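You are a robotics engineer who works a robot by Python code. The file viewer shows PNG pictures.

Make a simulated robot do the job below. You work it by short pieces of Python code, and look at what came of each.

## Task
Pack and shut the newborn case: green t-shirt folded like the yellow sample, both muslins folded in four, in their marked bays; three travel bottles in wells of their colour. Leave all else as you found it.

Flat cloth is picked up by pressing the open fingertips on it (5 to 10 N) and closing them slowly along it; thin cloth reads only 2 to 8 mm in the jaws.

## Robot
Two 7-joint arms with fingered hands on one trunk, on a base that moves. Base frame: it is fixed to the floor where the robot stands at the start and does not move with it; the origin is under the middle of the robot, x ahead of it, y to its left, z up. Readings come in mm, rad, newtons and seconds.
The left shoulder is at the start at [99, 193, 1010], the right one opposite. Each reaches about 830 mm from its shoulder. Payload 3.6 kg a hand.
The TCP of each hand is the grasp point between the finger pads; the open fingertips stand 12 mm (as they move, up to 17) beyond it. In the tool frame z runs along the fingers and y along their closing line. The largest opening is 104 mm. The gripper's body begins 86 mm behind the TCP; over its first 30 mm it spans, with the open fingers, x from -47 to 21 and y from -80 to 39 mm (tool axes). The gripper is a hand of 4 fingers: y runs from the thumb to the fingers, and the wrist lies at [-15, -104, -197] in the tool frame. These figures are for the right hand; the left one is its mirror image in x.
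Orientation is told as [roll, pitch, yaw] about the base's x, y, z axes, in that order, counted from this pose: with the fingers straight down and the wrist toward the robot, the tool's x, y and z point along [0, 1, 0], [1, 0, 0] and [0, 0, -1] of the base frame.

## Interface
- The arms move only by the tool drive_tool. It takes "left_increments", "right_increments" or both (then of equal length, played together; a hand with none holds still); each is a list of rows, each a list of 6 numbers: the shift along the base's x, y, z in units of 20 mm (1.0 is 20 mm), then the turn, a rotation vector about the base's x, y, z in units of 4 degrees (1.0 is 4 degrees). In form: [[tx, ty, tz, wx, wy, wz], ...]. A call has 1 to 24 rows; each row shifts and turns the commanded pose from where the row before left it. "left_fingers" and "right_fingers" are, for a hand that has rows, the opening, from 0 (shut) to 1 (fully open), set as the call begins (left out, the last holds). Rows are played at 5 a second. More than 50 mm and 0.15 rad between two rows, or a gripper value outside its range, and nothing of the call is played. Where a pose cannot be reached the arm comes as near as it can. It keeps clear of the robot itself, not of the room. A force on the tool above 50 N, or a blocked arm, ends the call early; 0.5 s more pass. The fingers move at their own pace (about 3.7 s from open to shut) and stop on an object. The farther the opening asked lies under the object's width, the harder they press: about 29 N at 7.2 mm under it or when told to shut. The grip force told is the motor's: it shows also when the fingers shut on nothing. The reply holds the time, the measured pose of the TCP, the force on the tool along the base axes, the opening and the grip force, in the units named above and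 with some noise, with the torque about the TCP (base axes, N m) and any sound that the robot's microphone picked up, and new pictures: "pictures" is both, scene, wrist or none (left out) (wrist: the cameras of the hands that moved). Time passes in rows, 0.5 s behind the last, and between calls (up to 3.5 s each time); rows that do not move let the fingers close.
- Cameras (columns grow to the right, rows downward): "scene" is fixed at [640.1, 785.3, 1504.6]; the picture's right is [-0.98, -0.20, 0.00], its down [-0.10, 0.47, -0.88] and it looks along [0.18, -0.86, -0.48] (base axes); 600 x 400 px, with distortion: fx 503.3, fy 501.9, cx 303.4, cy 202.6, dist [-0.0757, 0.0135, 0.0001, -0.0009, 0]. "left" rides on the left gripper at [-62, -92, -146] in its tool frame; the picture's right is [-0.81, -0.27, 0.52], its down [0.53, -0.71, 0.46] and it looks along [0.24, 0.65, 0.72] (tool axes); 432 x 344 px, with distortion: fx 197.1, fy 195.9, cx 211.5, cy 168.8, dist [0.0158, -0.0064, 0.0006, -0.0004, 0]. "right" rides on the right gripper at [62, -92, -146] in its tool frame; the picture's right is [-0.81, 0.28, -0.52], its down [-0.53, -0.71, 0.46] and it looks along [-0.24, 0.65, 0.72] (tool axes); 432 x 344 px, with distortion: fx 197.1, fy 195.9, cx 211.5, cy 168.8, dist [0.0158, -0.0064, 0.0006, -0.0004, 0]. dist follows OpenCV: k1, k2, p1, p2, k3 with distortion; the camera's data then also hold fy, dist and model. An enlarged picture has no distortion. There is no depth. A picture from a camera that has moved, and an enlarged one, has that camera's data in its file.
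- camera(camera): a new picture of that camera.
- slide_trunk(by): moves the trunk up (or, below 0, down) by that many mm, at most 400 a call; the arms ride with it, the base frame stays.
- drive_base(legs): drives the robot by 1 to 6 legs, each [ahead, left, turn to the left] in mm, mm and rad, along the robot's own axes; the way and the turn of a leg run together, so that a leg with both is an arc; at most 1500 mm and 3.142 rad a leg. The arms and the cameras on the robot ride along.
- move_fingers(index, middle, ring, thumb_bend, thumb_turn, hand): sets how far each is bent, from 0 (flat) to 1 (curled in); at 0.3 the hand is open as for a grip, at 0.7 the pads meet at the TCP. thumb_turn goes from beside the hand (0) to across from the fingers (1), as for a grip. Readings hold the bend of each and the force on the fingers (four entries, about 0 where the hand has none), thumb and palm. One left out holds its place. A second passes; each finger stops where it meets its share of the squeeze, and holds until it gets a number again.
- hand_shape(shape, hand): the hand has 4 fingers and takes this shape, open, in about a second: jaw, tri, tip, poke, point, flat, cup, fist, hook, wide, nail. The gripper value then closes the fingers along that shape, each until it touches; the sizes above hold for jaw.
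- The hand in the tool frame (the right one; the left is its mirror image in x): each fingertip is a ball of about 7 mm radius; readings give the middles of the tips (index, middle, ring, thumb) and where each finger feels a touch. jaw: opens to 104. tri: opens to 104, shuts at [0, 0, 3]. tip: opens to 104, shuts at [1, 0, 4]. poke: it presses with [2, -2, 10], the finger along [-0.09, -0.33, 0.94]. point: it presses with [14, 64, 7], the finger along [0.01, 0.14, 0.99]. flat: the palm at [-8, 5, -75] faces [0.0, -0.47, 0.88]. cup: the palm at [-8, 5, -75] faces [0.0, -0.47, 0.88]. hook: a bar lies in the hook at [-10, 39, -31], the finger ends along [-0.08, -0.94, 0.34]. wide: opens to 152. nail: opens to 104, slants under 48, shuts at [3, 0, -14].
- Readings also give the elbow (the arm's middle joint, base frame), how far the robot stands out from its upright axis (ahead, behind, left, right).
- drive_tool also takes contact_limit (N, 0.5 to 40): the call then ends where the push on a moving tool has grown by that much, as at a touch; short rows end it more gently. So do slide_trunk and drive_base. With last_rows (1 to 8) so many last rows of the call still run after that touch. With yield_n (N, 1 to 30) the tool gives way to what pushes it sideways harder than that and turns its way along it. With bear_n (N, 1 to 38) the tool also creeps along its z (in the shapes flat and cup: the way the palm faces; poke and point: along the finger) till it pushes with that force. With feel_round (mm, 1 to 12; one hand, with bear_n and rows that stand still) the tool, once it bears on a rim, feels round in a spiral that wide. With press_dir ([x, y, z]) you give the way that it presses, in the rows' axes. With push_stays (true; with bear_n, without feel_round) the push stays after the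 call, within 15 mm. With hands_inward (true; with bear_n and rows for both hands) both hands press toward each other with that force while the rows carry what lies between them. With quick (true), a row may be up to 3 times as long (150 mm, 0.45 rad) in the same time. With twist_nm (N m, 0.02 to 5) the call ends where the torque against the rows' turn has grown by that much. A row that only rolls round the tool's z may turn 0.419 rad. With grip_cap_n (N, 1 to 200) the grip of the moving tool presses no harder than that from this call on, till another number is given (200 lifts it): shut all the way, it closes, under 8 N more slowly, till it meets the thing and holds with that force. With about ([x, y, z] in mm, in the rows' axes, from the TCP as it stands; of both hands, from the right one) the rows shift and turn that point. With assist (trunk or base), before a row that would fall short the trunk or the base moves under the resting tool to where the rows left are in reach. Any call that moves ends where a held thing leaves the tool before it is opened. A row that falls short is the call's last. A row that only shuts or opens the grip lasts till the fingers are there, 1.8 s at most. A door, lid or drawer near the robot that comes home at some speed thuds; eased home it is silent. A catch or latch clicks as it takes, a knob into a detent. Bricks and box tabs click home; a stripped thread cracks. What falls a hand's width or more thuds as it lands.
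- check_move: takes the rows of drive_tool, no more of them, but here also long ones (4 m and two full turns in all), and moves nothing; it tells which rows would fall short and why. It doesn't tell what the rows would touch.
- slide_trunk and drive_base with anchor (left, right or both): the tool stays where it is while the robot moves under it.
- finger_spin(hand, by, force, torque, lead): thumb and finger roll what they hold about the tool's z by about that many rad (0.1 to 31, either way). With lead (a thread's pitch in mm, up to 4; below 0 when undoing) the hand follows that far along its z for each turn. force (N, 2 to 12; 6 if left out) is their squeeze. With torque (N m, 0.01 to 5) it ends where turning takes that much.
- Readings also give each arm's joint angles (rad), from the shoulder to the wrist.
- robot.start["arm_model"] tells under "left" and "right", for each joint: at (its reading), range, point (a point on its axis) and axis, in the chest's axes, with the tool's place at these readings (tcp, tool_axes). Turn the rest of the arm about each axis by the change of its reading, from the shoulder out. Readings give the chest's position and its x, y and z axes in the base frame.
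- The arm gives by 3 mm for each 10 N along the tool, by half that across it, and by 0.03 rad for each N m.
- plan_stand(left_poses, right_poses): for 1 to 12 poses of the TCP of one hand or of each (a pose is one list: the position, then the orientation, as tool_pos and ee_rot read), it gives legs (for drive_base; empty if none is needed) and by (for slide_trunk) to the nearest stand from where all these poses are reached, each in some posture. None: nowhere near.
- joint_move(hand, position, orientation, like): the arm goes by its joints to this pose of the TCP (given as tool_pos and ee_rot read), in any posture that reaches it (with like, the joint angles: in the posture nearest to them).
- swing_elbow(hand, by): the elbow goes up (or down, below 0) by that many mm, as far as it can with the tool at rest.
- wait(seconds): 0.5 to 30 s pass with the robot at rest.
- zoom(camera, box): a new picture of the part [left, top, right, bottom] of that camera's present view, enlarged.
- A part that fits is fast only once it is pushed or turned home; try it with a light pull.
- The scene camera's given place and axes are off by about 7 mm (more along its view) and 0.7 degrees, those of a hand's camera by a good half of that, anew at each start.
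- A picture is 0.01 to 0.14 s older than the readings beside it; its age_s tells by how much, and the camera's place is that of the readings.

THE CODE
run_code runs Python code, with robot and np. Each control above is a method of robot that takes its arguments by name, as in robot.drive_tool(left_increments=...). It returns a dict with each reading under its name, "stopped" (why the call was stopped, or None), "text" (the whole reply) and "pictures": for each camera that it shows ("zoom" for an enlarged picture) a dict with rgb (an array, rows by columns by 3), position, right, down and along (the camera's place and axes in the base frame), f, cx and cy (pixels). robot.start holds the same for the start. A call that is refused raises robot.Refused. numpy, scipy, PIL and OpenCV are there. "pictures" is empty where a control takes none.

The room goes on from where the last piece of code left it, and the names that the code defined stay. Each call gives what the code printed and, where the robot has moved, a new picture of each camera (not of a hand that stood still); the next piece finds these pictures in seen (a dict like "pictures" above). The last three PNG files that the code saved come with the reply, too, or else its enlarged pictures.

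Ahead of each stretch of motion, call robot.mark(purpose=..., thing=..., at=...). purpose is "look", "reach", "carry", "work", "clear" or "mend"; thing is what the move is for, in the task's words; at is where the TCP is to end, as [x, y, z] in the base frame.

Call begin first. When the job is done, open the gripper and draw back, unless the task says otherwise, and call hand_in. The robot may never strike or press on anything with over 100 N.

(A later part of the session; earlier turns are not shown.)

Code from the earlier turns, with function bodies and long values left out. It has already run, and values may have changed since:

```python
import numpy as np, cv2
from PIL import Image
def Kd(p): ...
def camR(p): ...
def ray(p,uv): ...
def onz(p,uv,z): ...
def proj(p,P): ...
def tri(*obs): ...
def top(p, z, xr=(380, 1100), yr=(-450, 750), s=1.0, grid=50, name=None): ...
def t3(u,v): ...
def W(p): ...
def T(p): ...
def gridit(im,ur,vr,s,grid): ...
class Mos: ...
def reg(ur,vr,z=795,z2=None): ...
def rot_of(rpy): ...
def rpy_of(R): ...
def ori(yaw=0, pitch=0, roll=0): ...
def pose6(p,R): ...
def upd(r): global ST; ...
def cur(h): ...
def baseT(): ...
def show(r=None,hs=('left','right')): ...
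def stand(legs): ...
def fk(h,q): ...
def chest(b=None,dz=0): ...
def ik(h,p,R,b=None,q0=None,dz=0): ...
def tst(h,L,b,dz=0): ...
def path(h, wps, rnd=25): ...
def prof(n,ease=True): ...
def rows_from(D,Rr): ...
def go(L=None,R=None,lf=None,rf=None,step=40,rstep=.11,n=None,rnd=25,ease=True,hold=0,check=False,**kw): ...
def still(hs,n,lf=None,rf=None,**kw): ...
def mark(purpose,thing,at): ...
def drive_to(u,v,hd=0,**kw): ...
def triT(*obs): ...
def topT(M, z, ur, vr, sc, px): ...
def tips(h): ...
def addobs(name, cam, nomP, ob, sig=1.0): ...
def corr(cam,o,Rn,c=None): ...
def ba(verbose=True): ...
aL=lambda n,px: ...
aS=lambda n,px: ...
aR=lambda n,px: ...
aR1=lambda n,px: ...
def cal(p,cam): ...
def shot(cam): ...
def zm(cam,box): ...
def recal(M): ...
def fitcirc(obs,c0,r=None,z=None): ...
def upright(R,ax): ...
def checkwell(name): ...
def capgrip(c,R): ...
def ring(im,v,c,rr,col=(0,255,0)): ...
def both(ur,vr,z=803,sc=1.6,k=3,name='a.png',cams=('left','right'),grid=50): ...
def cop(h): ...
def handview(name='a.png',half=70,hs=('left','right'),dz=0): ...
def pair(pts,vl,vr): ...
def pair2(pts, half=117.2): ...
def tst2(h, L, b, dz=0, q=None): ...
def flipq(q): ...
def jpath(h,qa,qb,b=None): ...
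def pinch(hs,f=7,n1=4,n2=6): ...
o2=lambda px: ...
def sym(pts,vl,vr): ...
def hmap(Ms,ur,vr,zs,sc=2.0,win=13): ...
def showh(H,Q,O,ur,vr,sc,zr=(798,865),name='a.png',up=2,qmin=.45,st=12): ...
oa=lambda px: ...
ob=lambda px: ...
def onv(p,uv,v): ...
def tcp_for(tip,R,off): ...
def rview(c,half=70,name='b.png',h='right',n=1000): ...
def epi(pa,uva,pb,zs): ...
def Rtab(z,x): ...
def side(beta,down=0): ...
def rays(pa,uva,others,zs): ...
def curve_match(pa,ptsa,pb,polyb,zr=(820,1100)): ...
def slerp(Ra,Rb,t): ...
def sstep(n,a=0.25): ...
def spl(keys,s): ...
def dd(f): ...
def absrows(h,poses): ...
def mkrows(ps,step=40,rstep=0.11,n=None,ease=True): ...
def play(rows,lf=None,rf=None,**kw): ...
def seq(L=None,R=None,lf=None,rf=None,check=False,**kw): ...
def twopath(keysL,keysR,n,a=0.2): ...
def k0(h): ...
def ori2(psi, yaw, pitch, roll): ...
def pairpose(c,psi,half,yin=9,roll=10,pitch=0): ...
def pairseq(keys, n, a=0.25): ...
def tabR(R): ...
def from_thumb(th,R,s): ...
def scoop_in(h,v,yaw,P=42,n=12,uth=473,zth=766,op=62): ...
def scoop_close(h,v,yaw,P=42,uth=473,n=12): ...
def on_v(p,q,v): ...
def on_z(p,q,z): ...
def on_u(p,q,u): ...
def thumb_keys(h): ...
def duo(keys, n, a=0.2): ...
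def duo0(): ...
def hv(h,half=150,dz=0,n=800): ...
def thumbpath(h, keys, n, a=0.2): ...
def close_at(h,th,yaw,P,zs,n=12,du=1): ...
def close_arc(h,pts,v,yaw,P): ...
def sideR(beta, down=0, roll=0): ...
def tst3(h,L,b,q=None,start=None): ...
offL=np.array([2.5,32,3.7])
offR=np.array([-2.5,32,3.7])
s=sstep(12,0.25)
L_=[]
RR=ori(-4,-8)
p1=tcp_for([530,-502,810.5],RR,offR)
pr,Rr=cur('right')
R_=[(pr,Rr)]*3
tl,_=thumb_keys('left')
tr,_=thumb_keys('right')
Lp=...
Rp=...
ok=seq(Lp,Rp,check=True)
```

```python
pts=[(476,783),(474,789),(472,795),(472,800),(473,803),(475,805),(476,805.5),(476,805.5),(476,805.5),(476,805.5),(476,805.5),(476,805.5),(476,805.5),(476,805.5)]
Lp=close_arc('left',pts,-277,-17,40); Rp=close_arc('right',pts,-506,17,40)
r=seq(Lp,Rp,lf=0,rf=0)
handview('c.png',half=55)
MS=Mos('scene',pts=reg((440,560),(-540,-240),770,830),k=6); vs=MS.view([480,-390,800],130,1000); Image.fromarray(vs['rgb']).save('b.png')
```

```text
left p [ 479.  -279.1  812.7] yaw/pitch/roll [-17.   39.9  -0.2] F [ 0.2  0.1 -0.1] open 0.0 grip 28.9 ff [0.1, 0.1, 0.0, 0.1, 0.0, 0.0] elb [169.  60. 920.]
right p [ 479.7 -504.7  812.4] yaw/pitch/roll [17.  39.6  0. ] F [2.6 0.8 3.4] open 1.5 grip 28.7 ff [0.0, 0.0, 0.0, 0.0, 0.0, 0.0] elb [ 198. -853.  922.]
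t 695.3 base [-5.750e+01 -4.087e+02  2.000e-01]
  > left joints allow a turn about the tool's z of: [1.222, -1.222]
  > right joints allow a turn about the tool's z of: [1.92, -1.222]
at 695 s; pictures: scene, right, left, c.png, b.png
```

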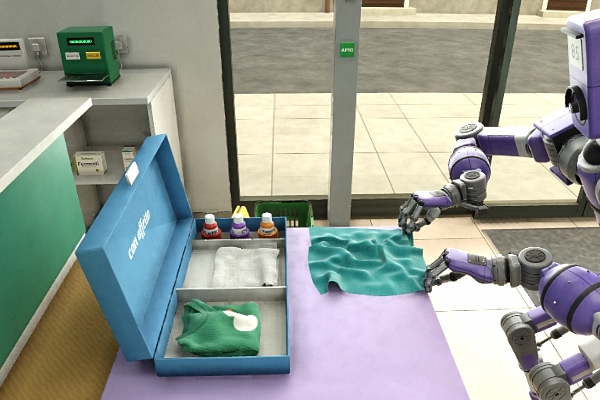

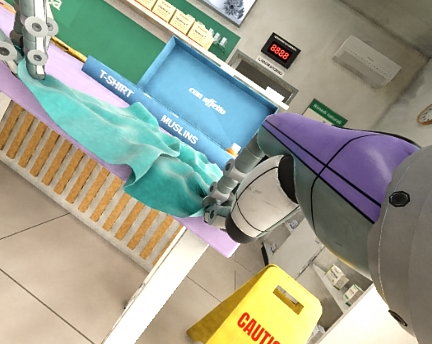

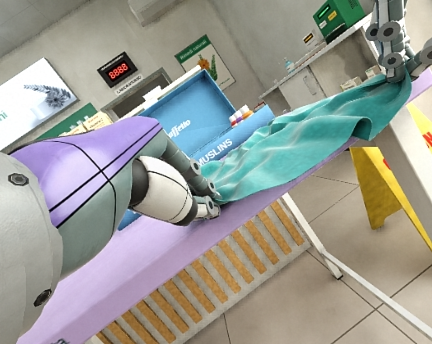

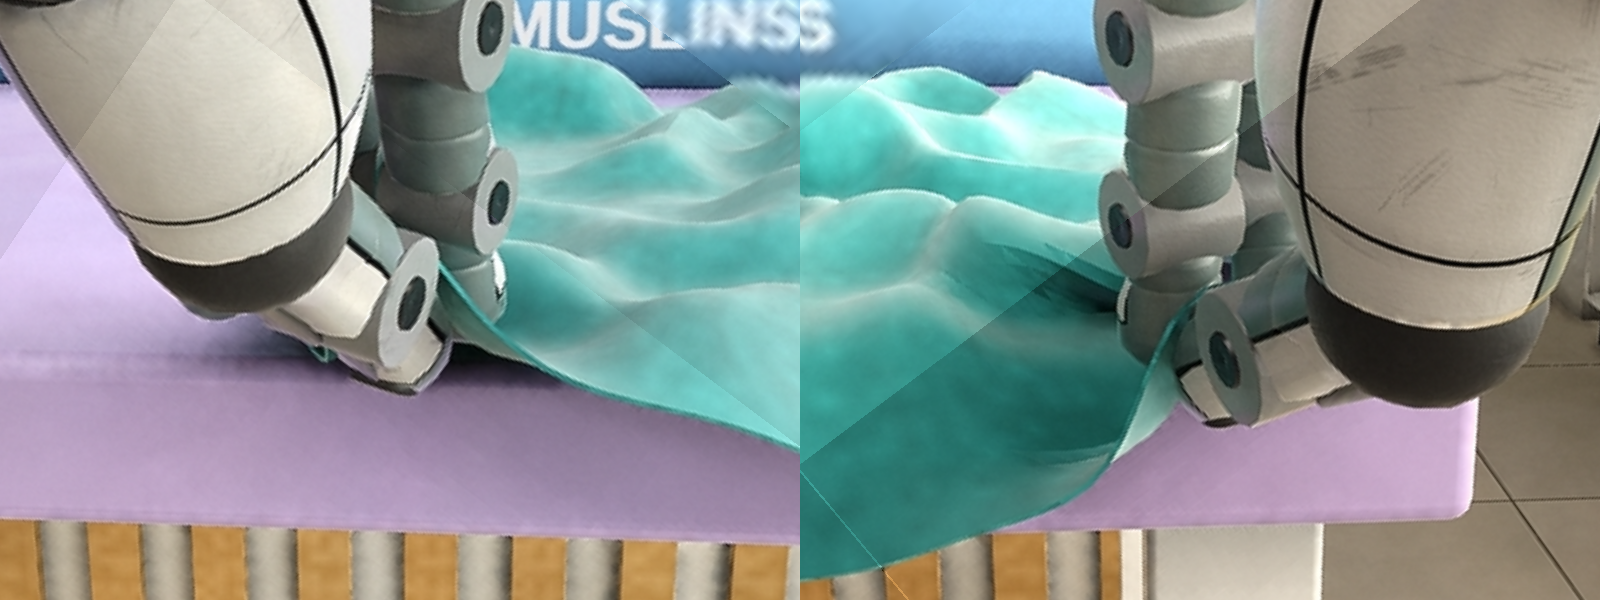

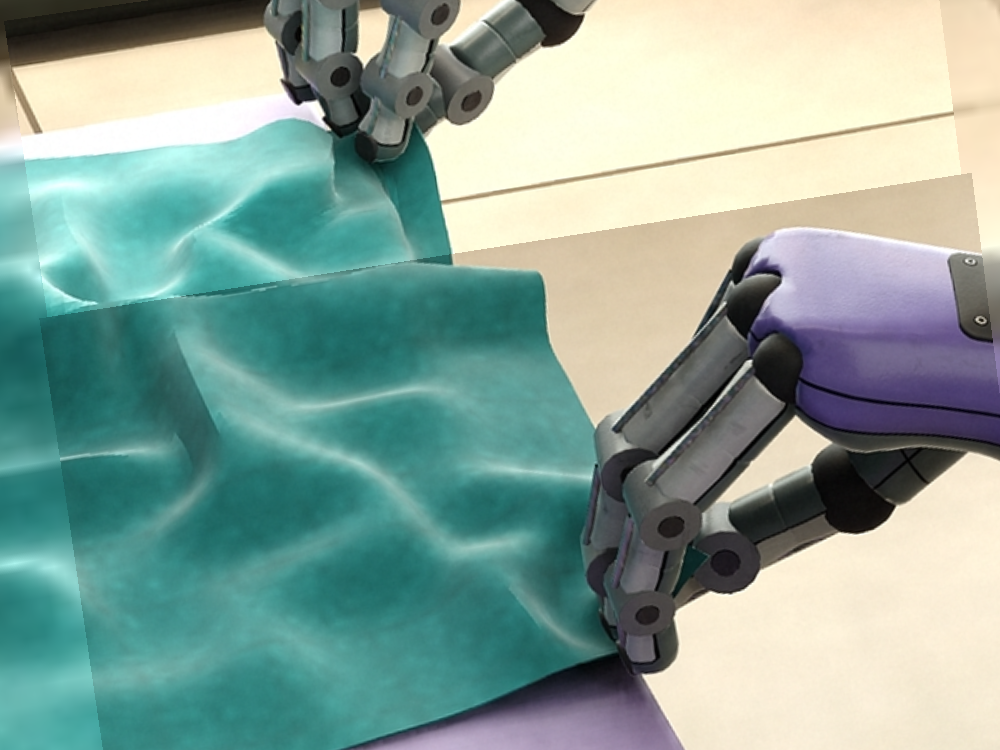

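```python
k=duo0(); print(np.round(k,1))
keys=[k,
 [.12,480,-390,845,0,232,-17,38,17,38,0],
 [.45,482,-345,985,0,252,-17,26,17,26,0],
 [.8,468,-282,1110,0,262,-17,14,17,14,0],
 [1,450,-258,1138,0,264,-17,10,17,10,0]]
L_,R_=duo(keys,22)
ok=seq(L_,R_,check=True)
if ok:
    mark('work','teal muslin',[450,-258,1138])
    r=seq(L_,R_)
    handview('a.png',half=60)
    MS=Mos('scene',pts=reg((380,560),(-430,-100),780,1160),k=3); vs=MS.view([455,-258,970],260,900); Image.fromarray(vs['rgb']).save('b.png')
```

```text
[ 0.000e+00  4.794e+02 -3.919e+02  8.126e+02  2.000e-01  2.257e+02
 -1.720e+01  3.990e+01  1.680e+01  3.960e+01  3.000e-01]
left 22 max step 27.5 max rot 0.039
right 22 max step 26.3 max rot 0.04
every row is in reach
left p [ 449.9 -124.9 1137.9] yaw/pitch/roll [-16.8  10.1  -0.1] F [ 0.3  0.3 -0.3] open 0.0 grip 28.9 ff [0.0, 0.0, 0.1, 0.0, 0.0, 0.0] elb [ 190.   53. 1088.]
right p [ 449.5 -389.5 1137.5] yaw/pitch/roll [17.2 10.5  0.2] F [0.9 0.5 0.8] open 0.0 grip 29.2 ff [0.0, 0.1, 0.0, 0.0, 0.0, 0.0] elb [ 303. -689. 1157.]
t 700.2 base [-5.750e+01 -4.087e+02  2.000e-01]
  > left joints allow a turn about the tool's z of: [1.396, -1.047]
  > right joints allow a turn about the tool's z of: [0.873, -2.094]
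at 702 s; pictures: scene, right, left, a.png, b.png
```

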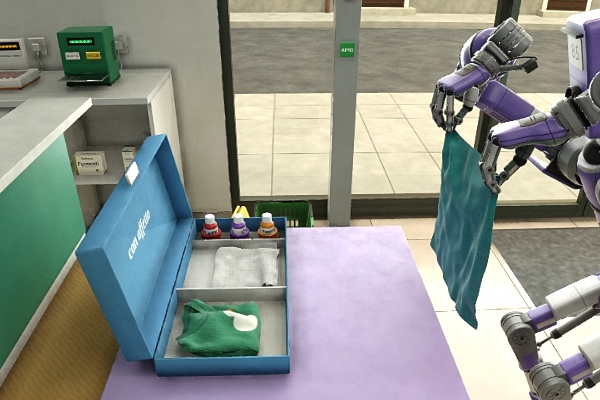

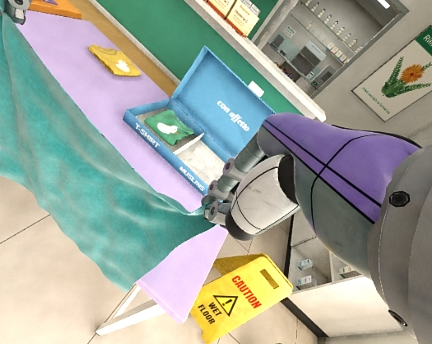

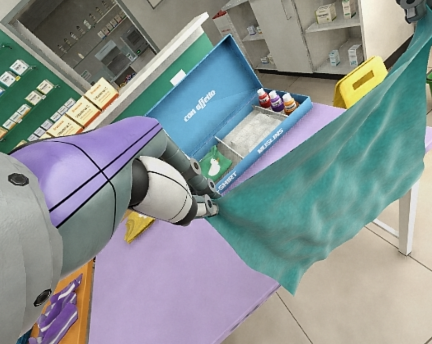

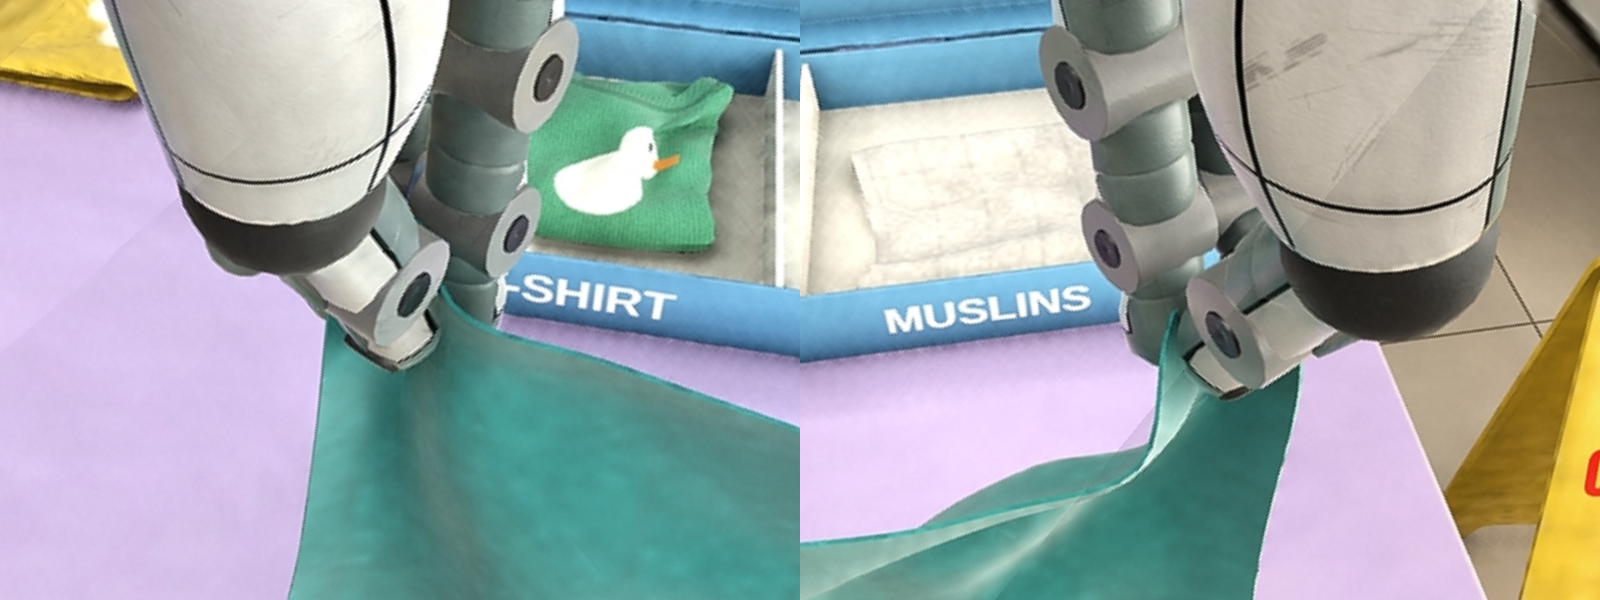

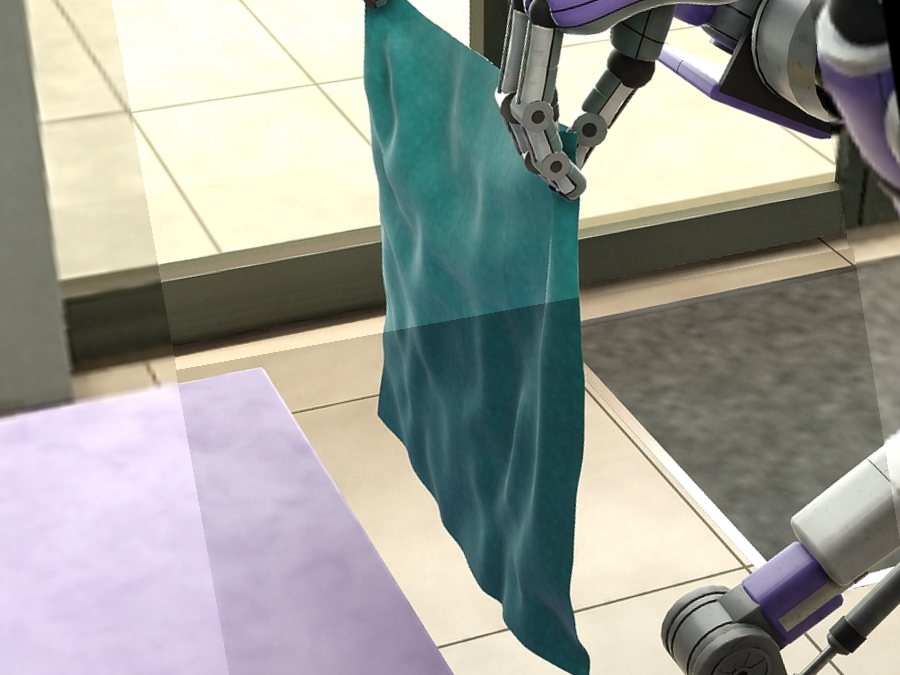

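```python
MS=Mos('scene',pts=reg((400,520),(-440,-80),780,1160),k=4); vs=MS.view([450,-258,960],300,1000)
ML=Mos('left',pts=reg((400,520),(-430,-90),800,1140),k=3); vl=ML.view([450,-230,960],300,900)
MR=Mos('right',pts=reg((400,520),(-430,-90),800,1140),k=3); vr=MR.view([450,-290,960],300,900)
Image.fromarray(np.hstack([vl['rgb'],vr['rgb']])).save('a.png'); Image.fromarray(vs['rgb']).save('b.png')
```

```text
at 702 s; pictures: a.png, b.png
```

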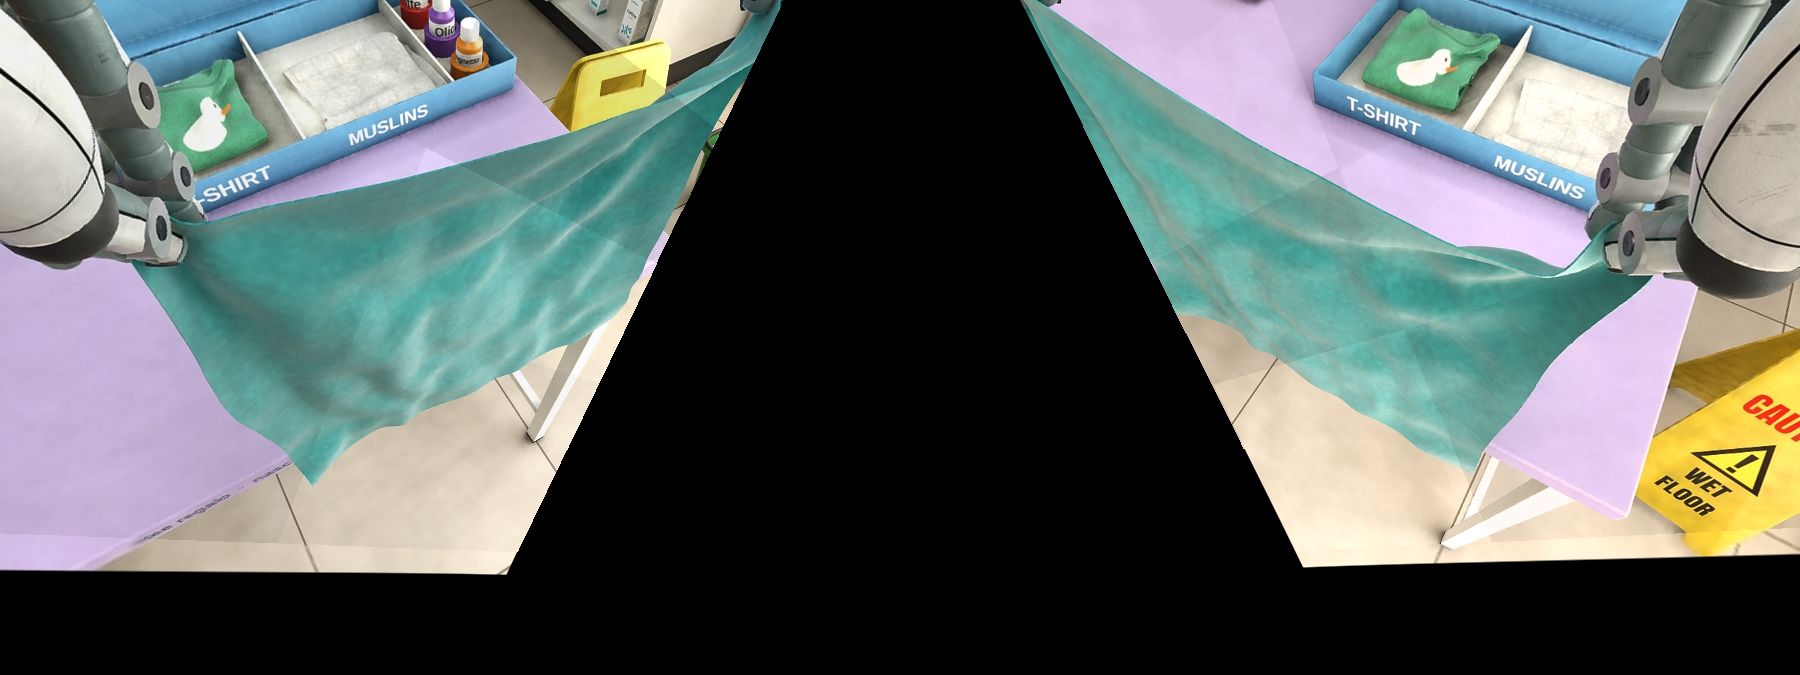

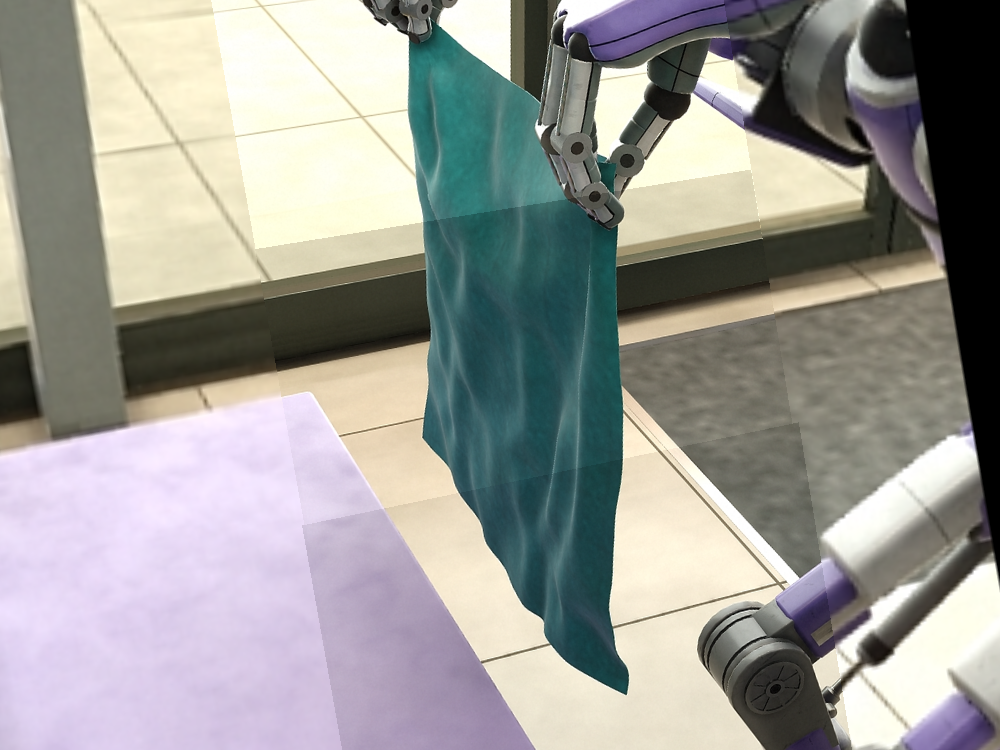

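```python
print(triT((vs,(627,694)),(vl,(313,486))),triT((vs,(423,438)),(vr,(577,474))))
curve_match(vl,[(230,215),(350,185),(470,160),(570,131),(660,95)],vr,[(130,5),(250,85),(400,165),(560,247),(660,275),(690,255),(712,228)],(1050,1170))
```

```text
(array([441.2, -95.5, 837.2]), [0.8, 0.8]) (array([ 446.4, -413.3,  825.5]), [2.4, 2.4])
(230, 215) [ 443.2 -147.1 1140.2] 9.2
(350, 185) [ 425.3 -181.9 1151.2] 0.9
(470, 160) [ 421.6 -220.9 1144.9] 0.8
(570, 131) [ 423.9 -264.1 1135.4] 0.3
(660, 95) [ 411.7 -288.9 1148.6] 0.7
at 702 s; pictures: none, as the robot has not moved
```

```python
k=duo0()
keys=[k,
 [.2,448,-256,1060,0,278,-17,8,17,8,-6],
 [.38,458,-255,1000,.5,281,-17,8,17,8,-8],
 [.55,520,-255,962,1,281,-17,10,17,10,-6],
 [.78,620,-255,928,1.5,281,-18,13,16,13,-2],
 [1,708,-255,905,2,281,-19,16,15,16,0]]
L_,R_=duo(keys,24)
ok=seq(L_,R_,check=True)
if ok:
    mark('work','teal muslin',[708,-255,905])
    r=seq(L_,R_)
    MS=Mos('scene',pts=reg((430,730),(-430,-90),760,910),k=3); vs=MS.view([560,-255,820],220,1000); Image.fromarray(vs['rgb']).save('b.png')
```

```text
left 24 max step 23.9 max rot 0.013
right 24 max step 24.9 max rot 0.013
every row is in reach
left p [ 703.3 -116.3  904.1] yaw/pitch/roll [-17.  16.  -0.] F [ 0.3 -3.1 -0.5] open 0.0 grip 28.1 ff [0.0, 0.0, 0.1, 0.0, 0.1, 0.0] elb [ 281.  -12. 1001.]
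right p [ 712.2 -394.3  904.6] yaw/pitch/roll [16.8 15.5  0.3] F [0.9 4.  1.2] open 0.0 grip 28.8 ff [0.0, 0.0, 0.1, 0.0, 0.0, 0.1] elb [ 352. -638. 1015.]
t 707.3 base [-5.750e+01 -4.087e+02  2.000e-01]
  > left joints allow a turn about the tool's z of: [0.524, -1.745]
  > right joints allow a turn about the tool's z of: [1.047, -0.698]
at 708 s; pictures: scene, right, left, b.png
```

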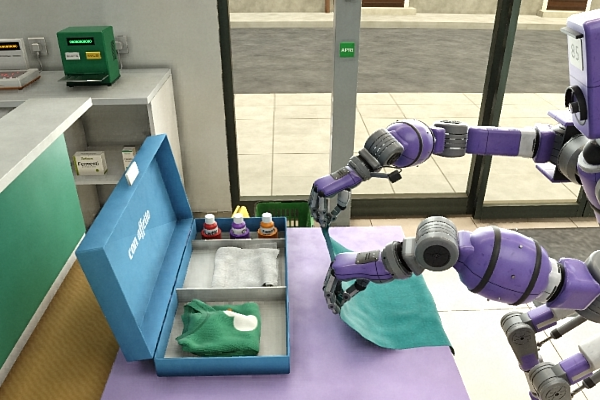

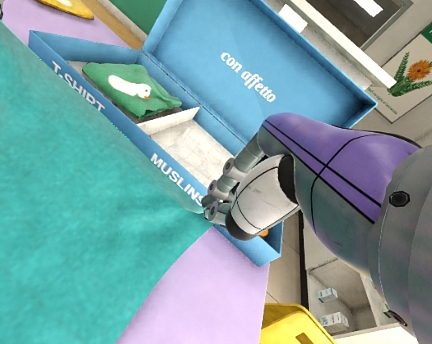

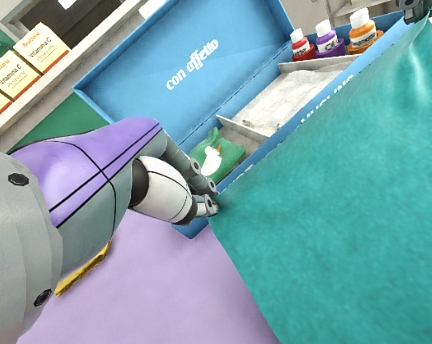

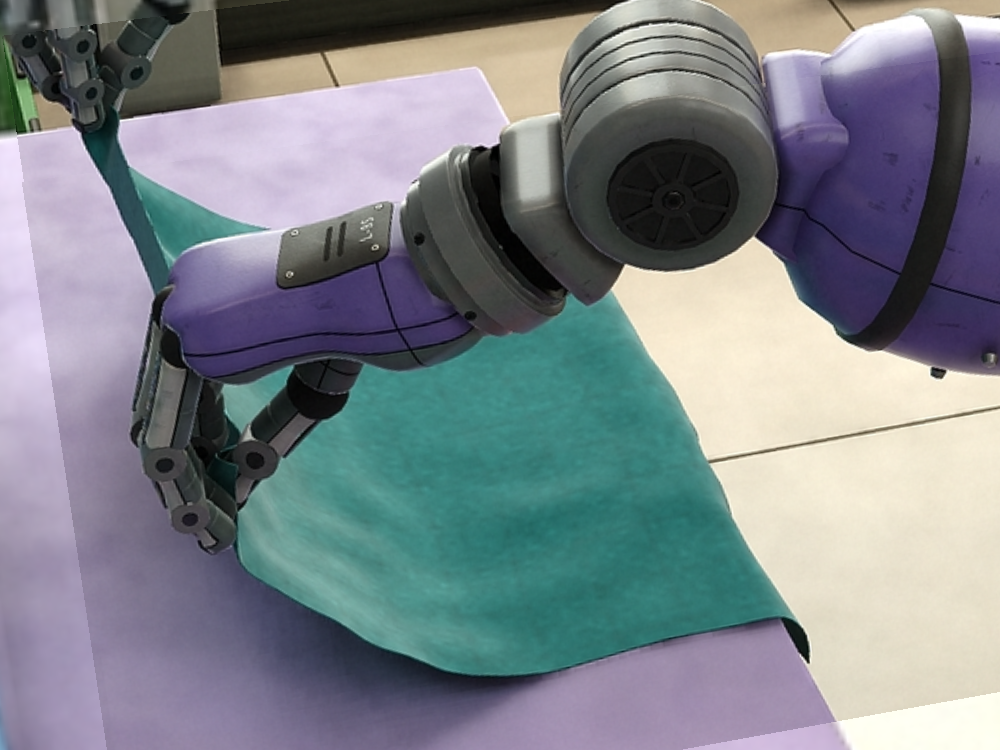

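```python
e=[on_z(vs,px,801) for px in [(780,619),(660,646),(560,671)]]; print(np.round(e,0)); print(on_v(vs,(808,661),e[0][1]).round(0))
vc=e[0][1]-19-138; print(vc)
k=duo0(); v0=k[2]; f=lambda t:v0+(vc-v0)*t
keys=[k,
 [.16,674,f(.15),928,1.5,276,-18,18,16,18,0],
 [.34,622,f(.35),937,1,276,-18,22,16,22,0],
 [.56,558,f(.7),908,0,276,-17,28,17,28,0],
 [.73,522,f(.9),868,-.5,276,-16,33,18,33,0],
 [.86,502,vc,838,-1,276,-16,37,18,37,0],
 [.94,490,vc,824,-1.3,276,-16,39,18,39,0],
 [1,480,vc,819,-1.5,276,-15.5,40,18.5,40,0]]
L_,R_=duo(keys,20)
ok=seq(L_,R_,check=True)
if ok:
    mark('work','teal muslin',[480,vc,819])
    r=seq(L_,R_)
    MS=Mos('scene',pts=reg((430,660),(-440,-80),760,850),k=3); vs=MS.view([540,-255,810],200,1000); Image.fromarray(vs['rgb']).save('b.png')
    handview('a.png',half=70)
```

```text
[[490. -92. 801.]
 [542. -91. 801.]
 [584. -88. 801.]]
[476. -92. 774.]
-248.97242413395657
left 20 max step 19.9 max rot 0.034
right 20 max step 21.1 max rot 0.034
every row is in reach
left p [ 483.2 -110.   818.7] yaw/pitch/roll [-17.   39.8   0.2] F [ 0.1 -2.  -0.7] open 0.0 grip 29.2 ff [0.0, 0.0, 0.0, 0.0, 0.0, 0.0] elb [  56.  101. 1005.]
right p [ 476.8 -388.4  819.5] yaw/pitch/roll [16.9 40.1 -0.4] F [2.5 2.6 2.8] open 0.0 grip 28.8 ff [0.1, 0.0, 0.0, 0.0, 0.1, 0.0] elb [ 295. -751.  907.]
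t 712.3 base [-5.750e+01 -4.087e+02  2.000e-01]
  > left joints allow a turn about the tool's z of: [0.175, -2.269]
  > right joints allow a turn about the tool's z of: [1.571, -1.745]
at 713 s; pictures: scene, right, left, b.png, a.png
```

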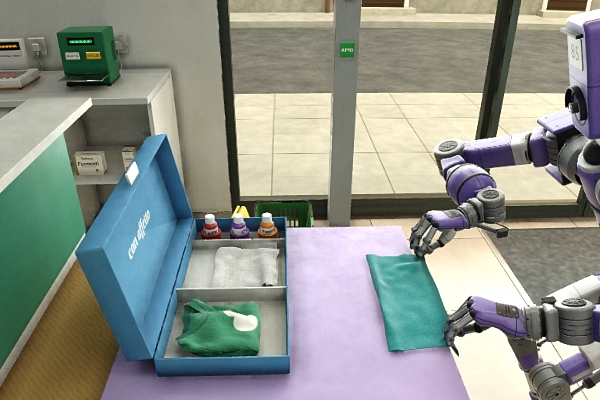

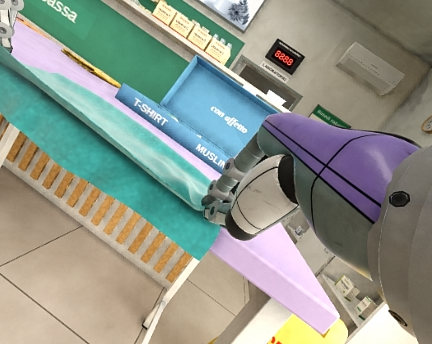

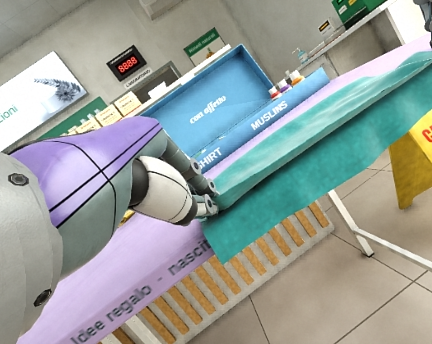

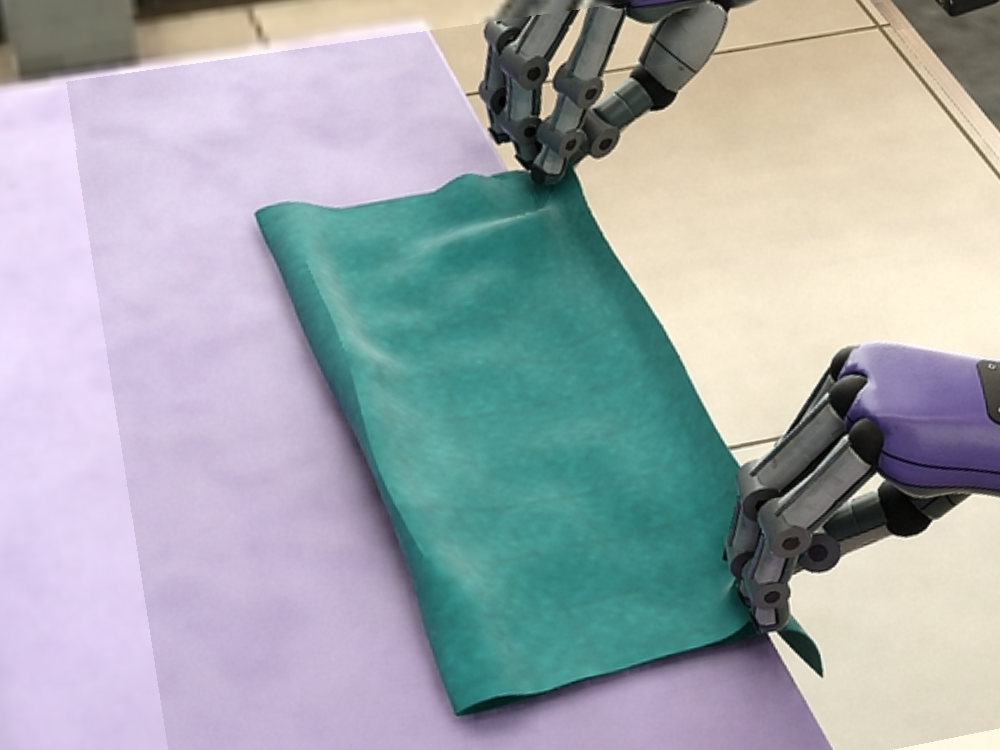

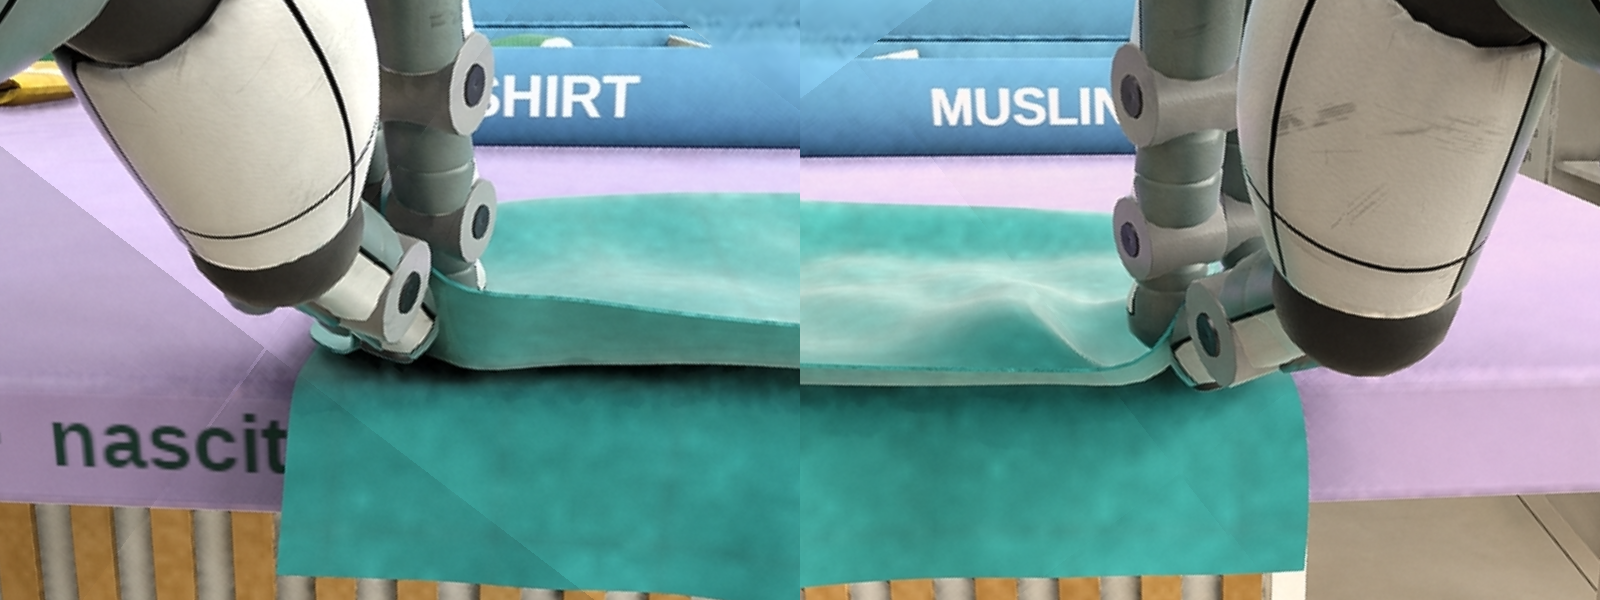

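```python
vl=hv('left',70); vr=hv('right',70)
print(triT((vs,(822,675)),(vl,(278,573))))
for u in (470,474,478): print(on_u(vr,(506,569),u).round(0), on_u(vr,(100,585),u).round(0))
print(on_z(vr,(490,372),800.5).round(0), on_z(vl,(305,368),800.5).round(0))
for px in [(256,212),(455,712)]: print(on_z(vs,px,806).round(0))
```

```text
(array([467. , -90.1, 773.7]), [0.2, 0.2])
[ 470. -407.  770.] [ 470. -334.  770.]
[ 474. -408.  767.] [ 474. -334.  768.]
[ 478. -409.  765.] [ 478. -333.  766.]
[ 491. -407.  800.] [497. -90. 800.]
[ 605. -403.  806.]
[612. -81. 806.]
at 713 s; pictures: 3781_zoom.png, 3782_zoom.png, 3783_zoom.png
```

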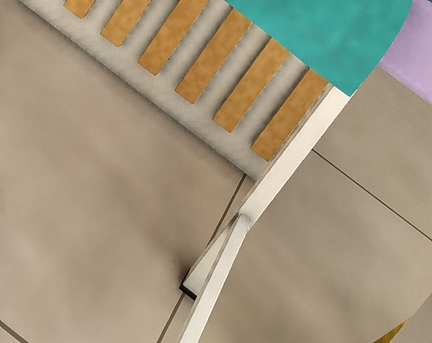

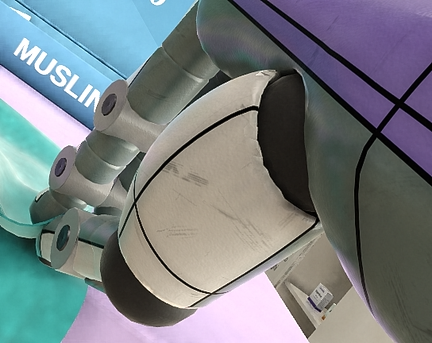

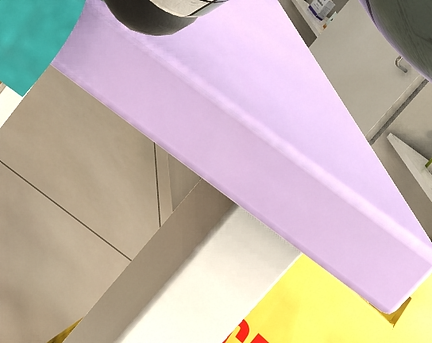

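```python
pl,_=cur('left'); pr,_=cur('right')
mark('work','teal muslin',[464,-249,814])
go(L=[(pl+[-11,1,-3],ori(-14,34))],R=[(pr+[-19,1,-7],ori(17,38))],n=4,check=True)
r=go(L=[(pl+[-11,1,-3],ori(-14,34))],R=[(pr+[-19,1,-7],ori(17,38))],n=4)
tl,_=thumb_keys('left'); tr,_=thumb_keys('right'); print(tl,tr)
Lp=thumbpath('left',[[.2,*(tl+[-1,0,-2]),-14,32,12],[.45,*(tl+[-13,2,-2]),-12,28,19],[.7,438,-112,826,-10,20,24],[1,428,-150,868,-6,15,25]],12)
Rp=thumbpath('right',[[.2,*(tr+[-1,0,-2]),17,38,12],[.45,*(tr+[-12,-3,-2]),17,35,19],[.7,432,-408,824,17,27,24],[1,428,-445,872,20,15,25]],12)
ok=seq(Lp,Rp,check=True)
if ok:
    mark('clear','teal muslin',Lp[-1][0])
    r=seq(Lp,Rp,lf=36,rf=36)
    MS=Mos('scene',pts=reg((430,660),(-440,-80),760,850),k=3); vs=MS.view([540,-255,810],200,1000); Image.fromarray(vs['rgb']).save('b.png')
    MR=Mos('right',pts=reg((440,540),(-440,-340),750,830),k=5); vr=MR.view([478,-385,790],55,900)
    MS=Mos('scene',pts=reg((440,540),(-440,-340),750,830),k=6); vs=MS.view([478,-385,790],55,900)
    Image.fromarray(np.hstack([vr['rgb'],vs['rgb']])).save('a.png')
```

```text
4 rows: every row is in reach
left fingertips at the last pose, as now bent (base frame): [[491.0, 4.0, 815.0], [487.0, 22.0, 813.0], [484.0, 39.0, 816.0], [485.0, 11.0, 813.0]]
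right fingertips at the last pose, as now bent (base frame): [[537.0, -257.0, 809.0], [542.0, -272.0, 808.0], [554.0, -286.0, 812.0], [533.0, -265.0, 807.0]]
left p [ 471.5 -108.6  816.1] yaw/pitch/roll [-13.9  34.   -0.2] F [ 0.2 -1.9 -0.4] open 0.0 grip 29.0 ff [0.0, 0.1, 0.0, 0.1, 0.1, 0.0] elb [  52.  101. 1011.]
right p [ 458.1 -387.   812.7] yaw/pitch/roll [17.  38.1  0.1] F [2.5 2.6 2.5] open 0.0 grip 29.1 ff [0.1, 0.0, 0.0, 0.0, 0.1, 0.0] elb [ 295. -750.  904.]
t 714.0 base [-5.750e+01 -4.087e+02  2.000e-01]
  > left joints allow a turn about the tool's z of: [0.175, -2.269]
  > right joints allow a turn about the tool's z of: [1.571, -1.745]
[ 467.06565525 -107.53661186  809.78137209] [ 454.19279708 -388.22731874  806.07079726]
left 12 max step 18.5 max rot 0.064
right 12 max step 18.4 max rot 0.071
every row is in reach
left p [ 451.9 -153.2  877.6] yaw/pitch/roll [-5.9 15.4 -0.1] F [ 0.3  0.1 -0.4] open 36.1 grip 0.1 ff [0.0, 0.0, 0.1, 0.1, 0.1, 0.0] elb [114.  93. 989.]
right p [ 449.5 -437.3  881. ] yaw/pitch/roll [20.  14.9 -0. ] F [0.9 0.7 1.1] open 35.7 grip 0.1 ff [0.0, 0.0, 0.0, 0.0, 0.0, 0.0] elb [ 291. -786.  989.]
t 717.0 base [-5.750e+01 -4.087e+02  2.000e-01]
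  > left joints allow a turn about the tool's z of: [3.84, -1.92]
  > right joints allow a turn about the tool's z of: [1.745, -4.014]
at 717 s; pictures: scene, right, left, b.png, a.png
```

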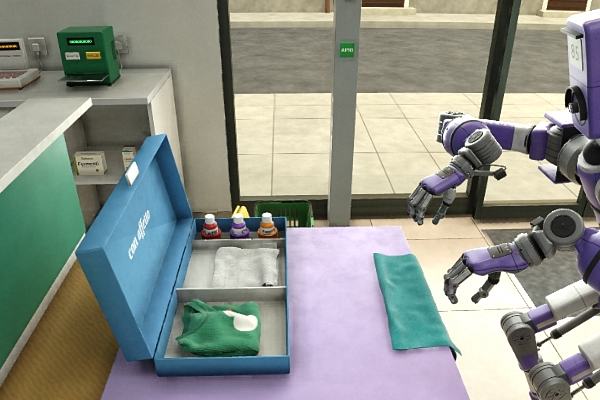

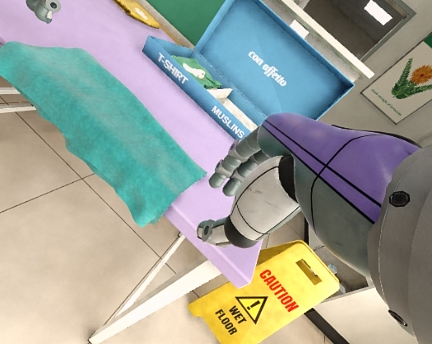

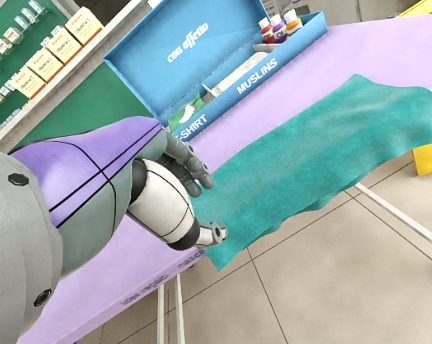

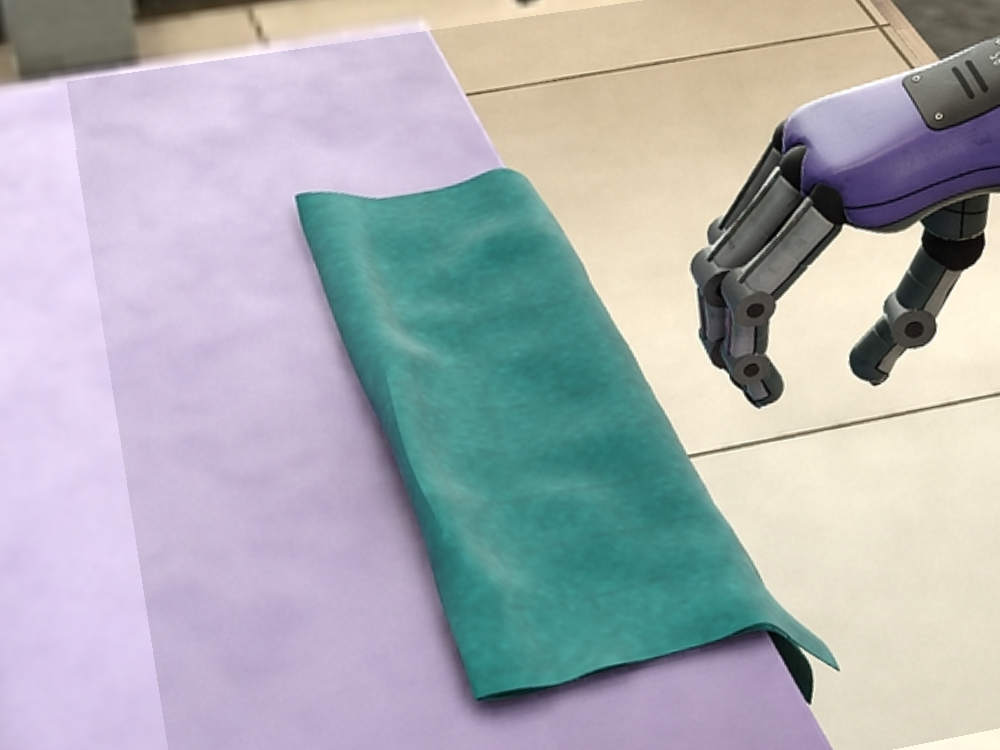

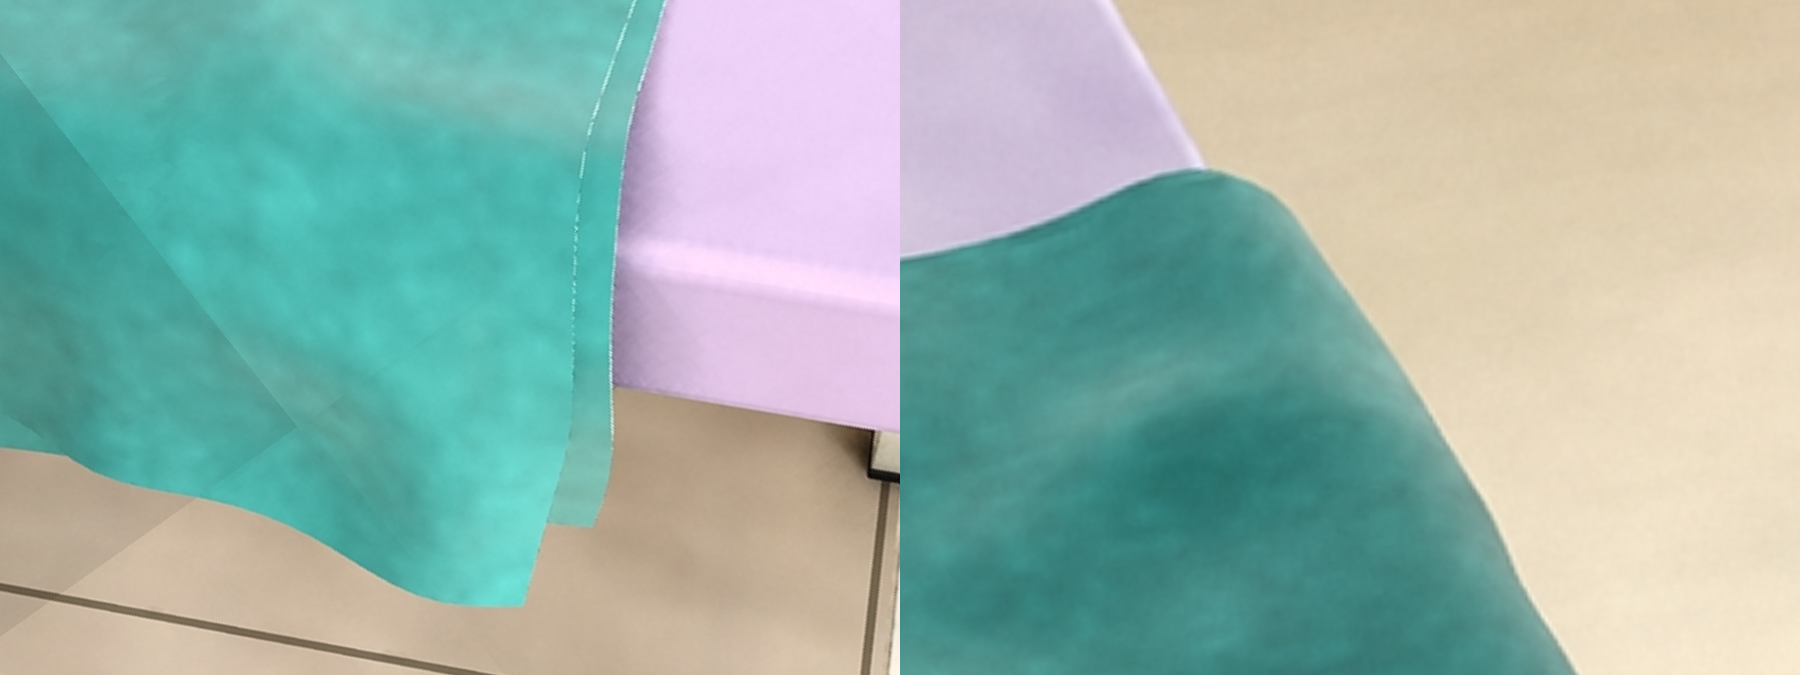

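```python
ML=Mos('left',pts=reg((440,540),(-440,-300),730,830),k=5); vl=ML.view([475,-370,780],70,900)
Image.fromarray(vl['rgb']).save('a.png')
print(on_z(vr,(617,255),800).round(0))
for u in (466,472,478,484): print(u,on_u(vr,(524,606),u).round(0),on_u(vr,(594,526),u).round(0))
b=tuple(baseT())
for yw,P in ((0,42),(5,42),(10,42)):
    tst3('left',[((445,-370,840),ori(yw*.6,20)),((510,-390,775),ori(yw,P)),((468,-390,812),ori(yw,P))],b)
```

```text
[ 487. -404.  800.]
466 [ 466. -397.  752.] [ 466. -406.  773.]
472 [ 472. -397.  743.] [ 472. -405.  764.]
478 [ 478. -396.  734.] [ 478. -405.  756.]
484 [ 484. -395.  724.] [ 484. -404.  747.]
l [ 445 -370  840] err 0.0 worst 0 q [ 1.81  0.52 -1.25  2.37  0.33 -1.9   1.39] elb [304. -80. 903.] marg 0.1 5
l [ 510 -390  775] err 0.0 worst 0 q [ 1.69  0.5  -1.58  2.12 -0.35 -1.61  1.56] elb [287. -86. 863.] marg 0.39 5
l [ 468 -390  812] err 0.0 worst 0 q [ 1.71  0.49 -1.56  2.3  -0.33 -1.79  1.49] elb [291. -88. 868.] marg 0.21 3
l [ 445 -370  840] err 0.0 worst 0 q [ 1.82  0.49 -1.27  2.36  0.32 -1.96  1.43] elb [308. -89. 903.] marg 0.05 5
l [ 510 -390  775] err 0.0 worst 0 q [ 1.72  0.44 -1.62  2.08 -0.33 -1.73  1.61] elb [ 298. -104.  867.] marg 0.27 5
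l [ 468 -390  812] err 0.0 worst 0 q [ 1.75  0.43 -1.6   2.26 -0.31 -1.91  1.53] elb [ 302. -108.  873.] marg 0.09 5
l [ 445 -370  840] err 0.0 worst 0 q [ 1.91  0.47 -1.36  2.34  0.37 -1.99  1.55] elb [318. -93. 926.] marg 0.02 5
l [ 510 -390  775] err 0.0 worst 0 q [ 1.83  0.37 -1.73  2.04 -0.23 -1.87  1.73] elb [ 317. -125.  891.] marg 0.14 5
l [ 468 -390  812] err 0.0 worst 0 q [ 1.66  0.36 -1.52  2.22 -0.39 -1.99  1.45] elb [ 296. -127.  850.] marg 0.02 5
at 717 s; pictures: a.png
```

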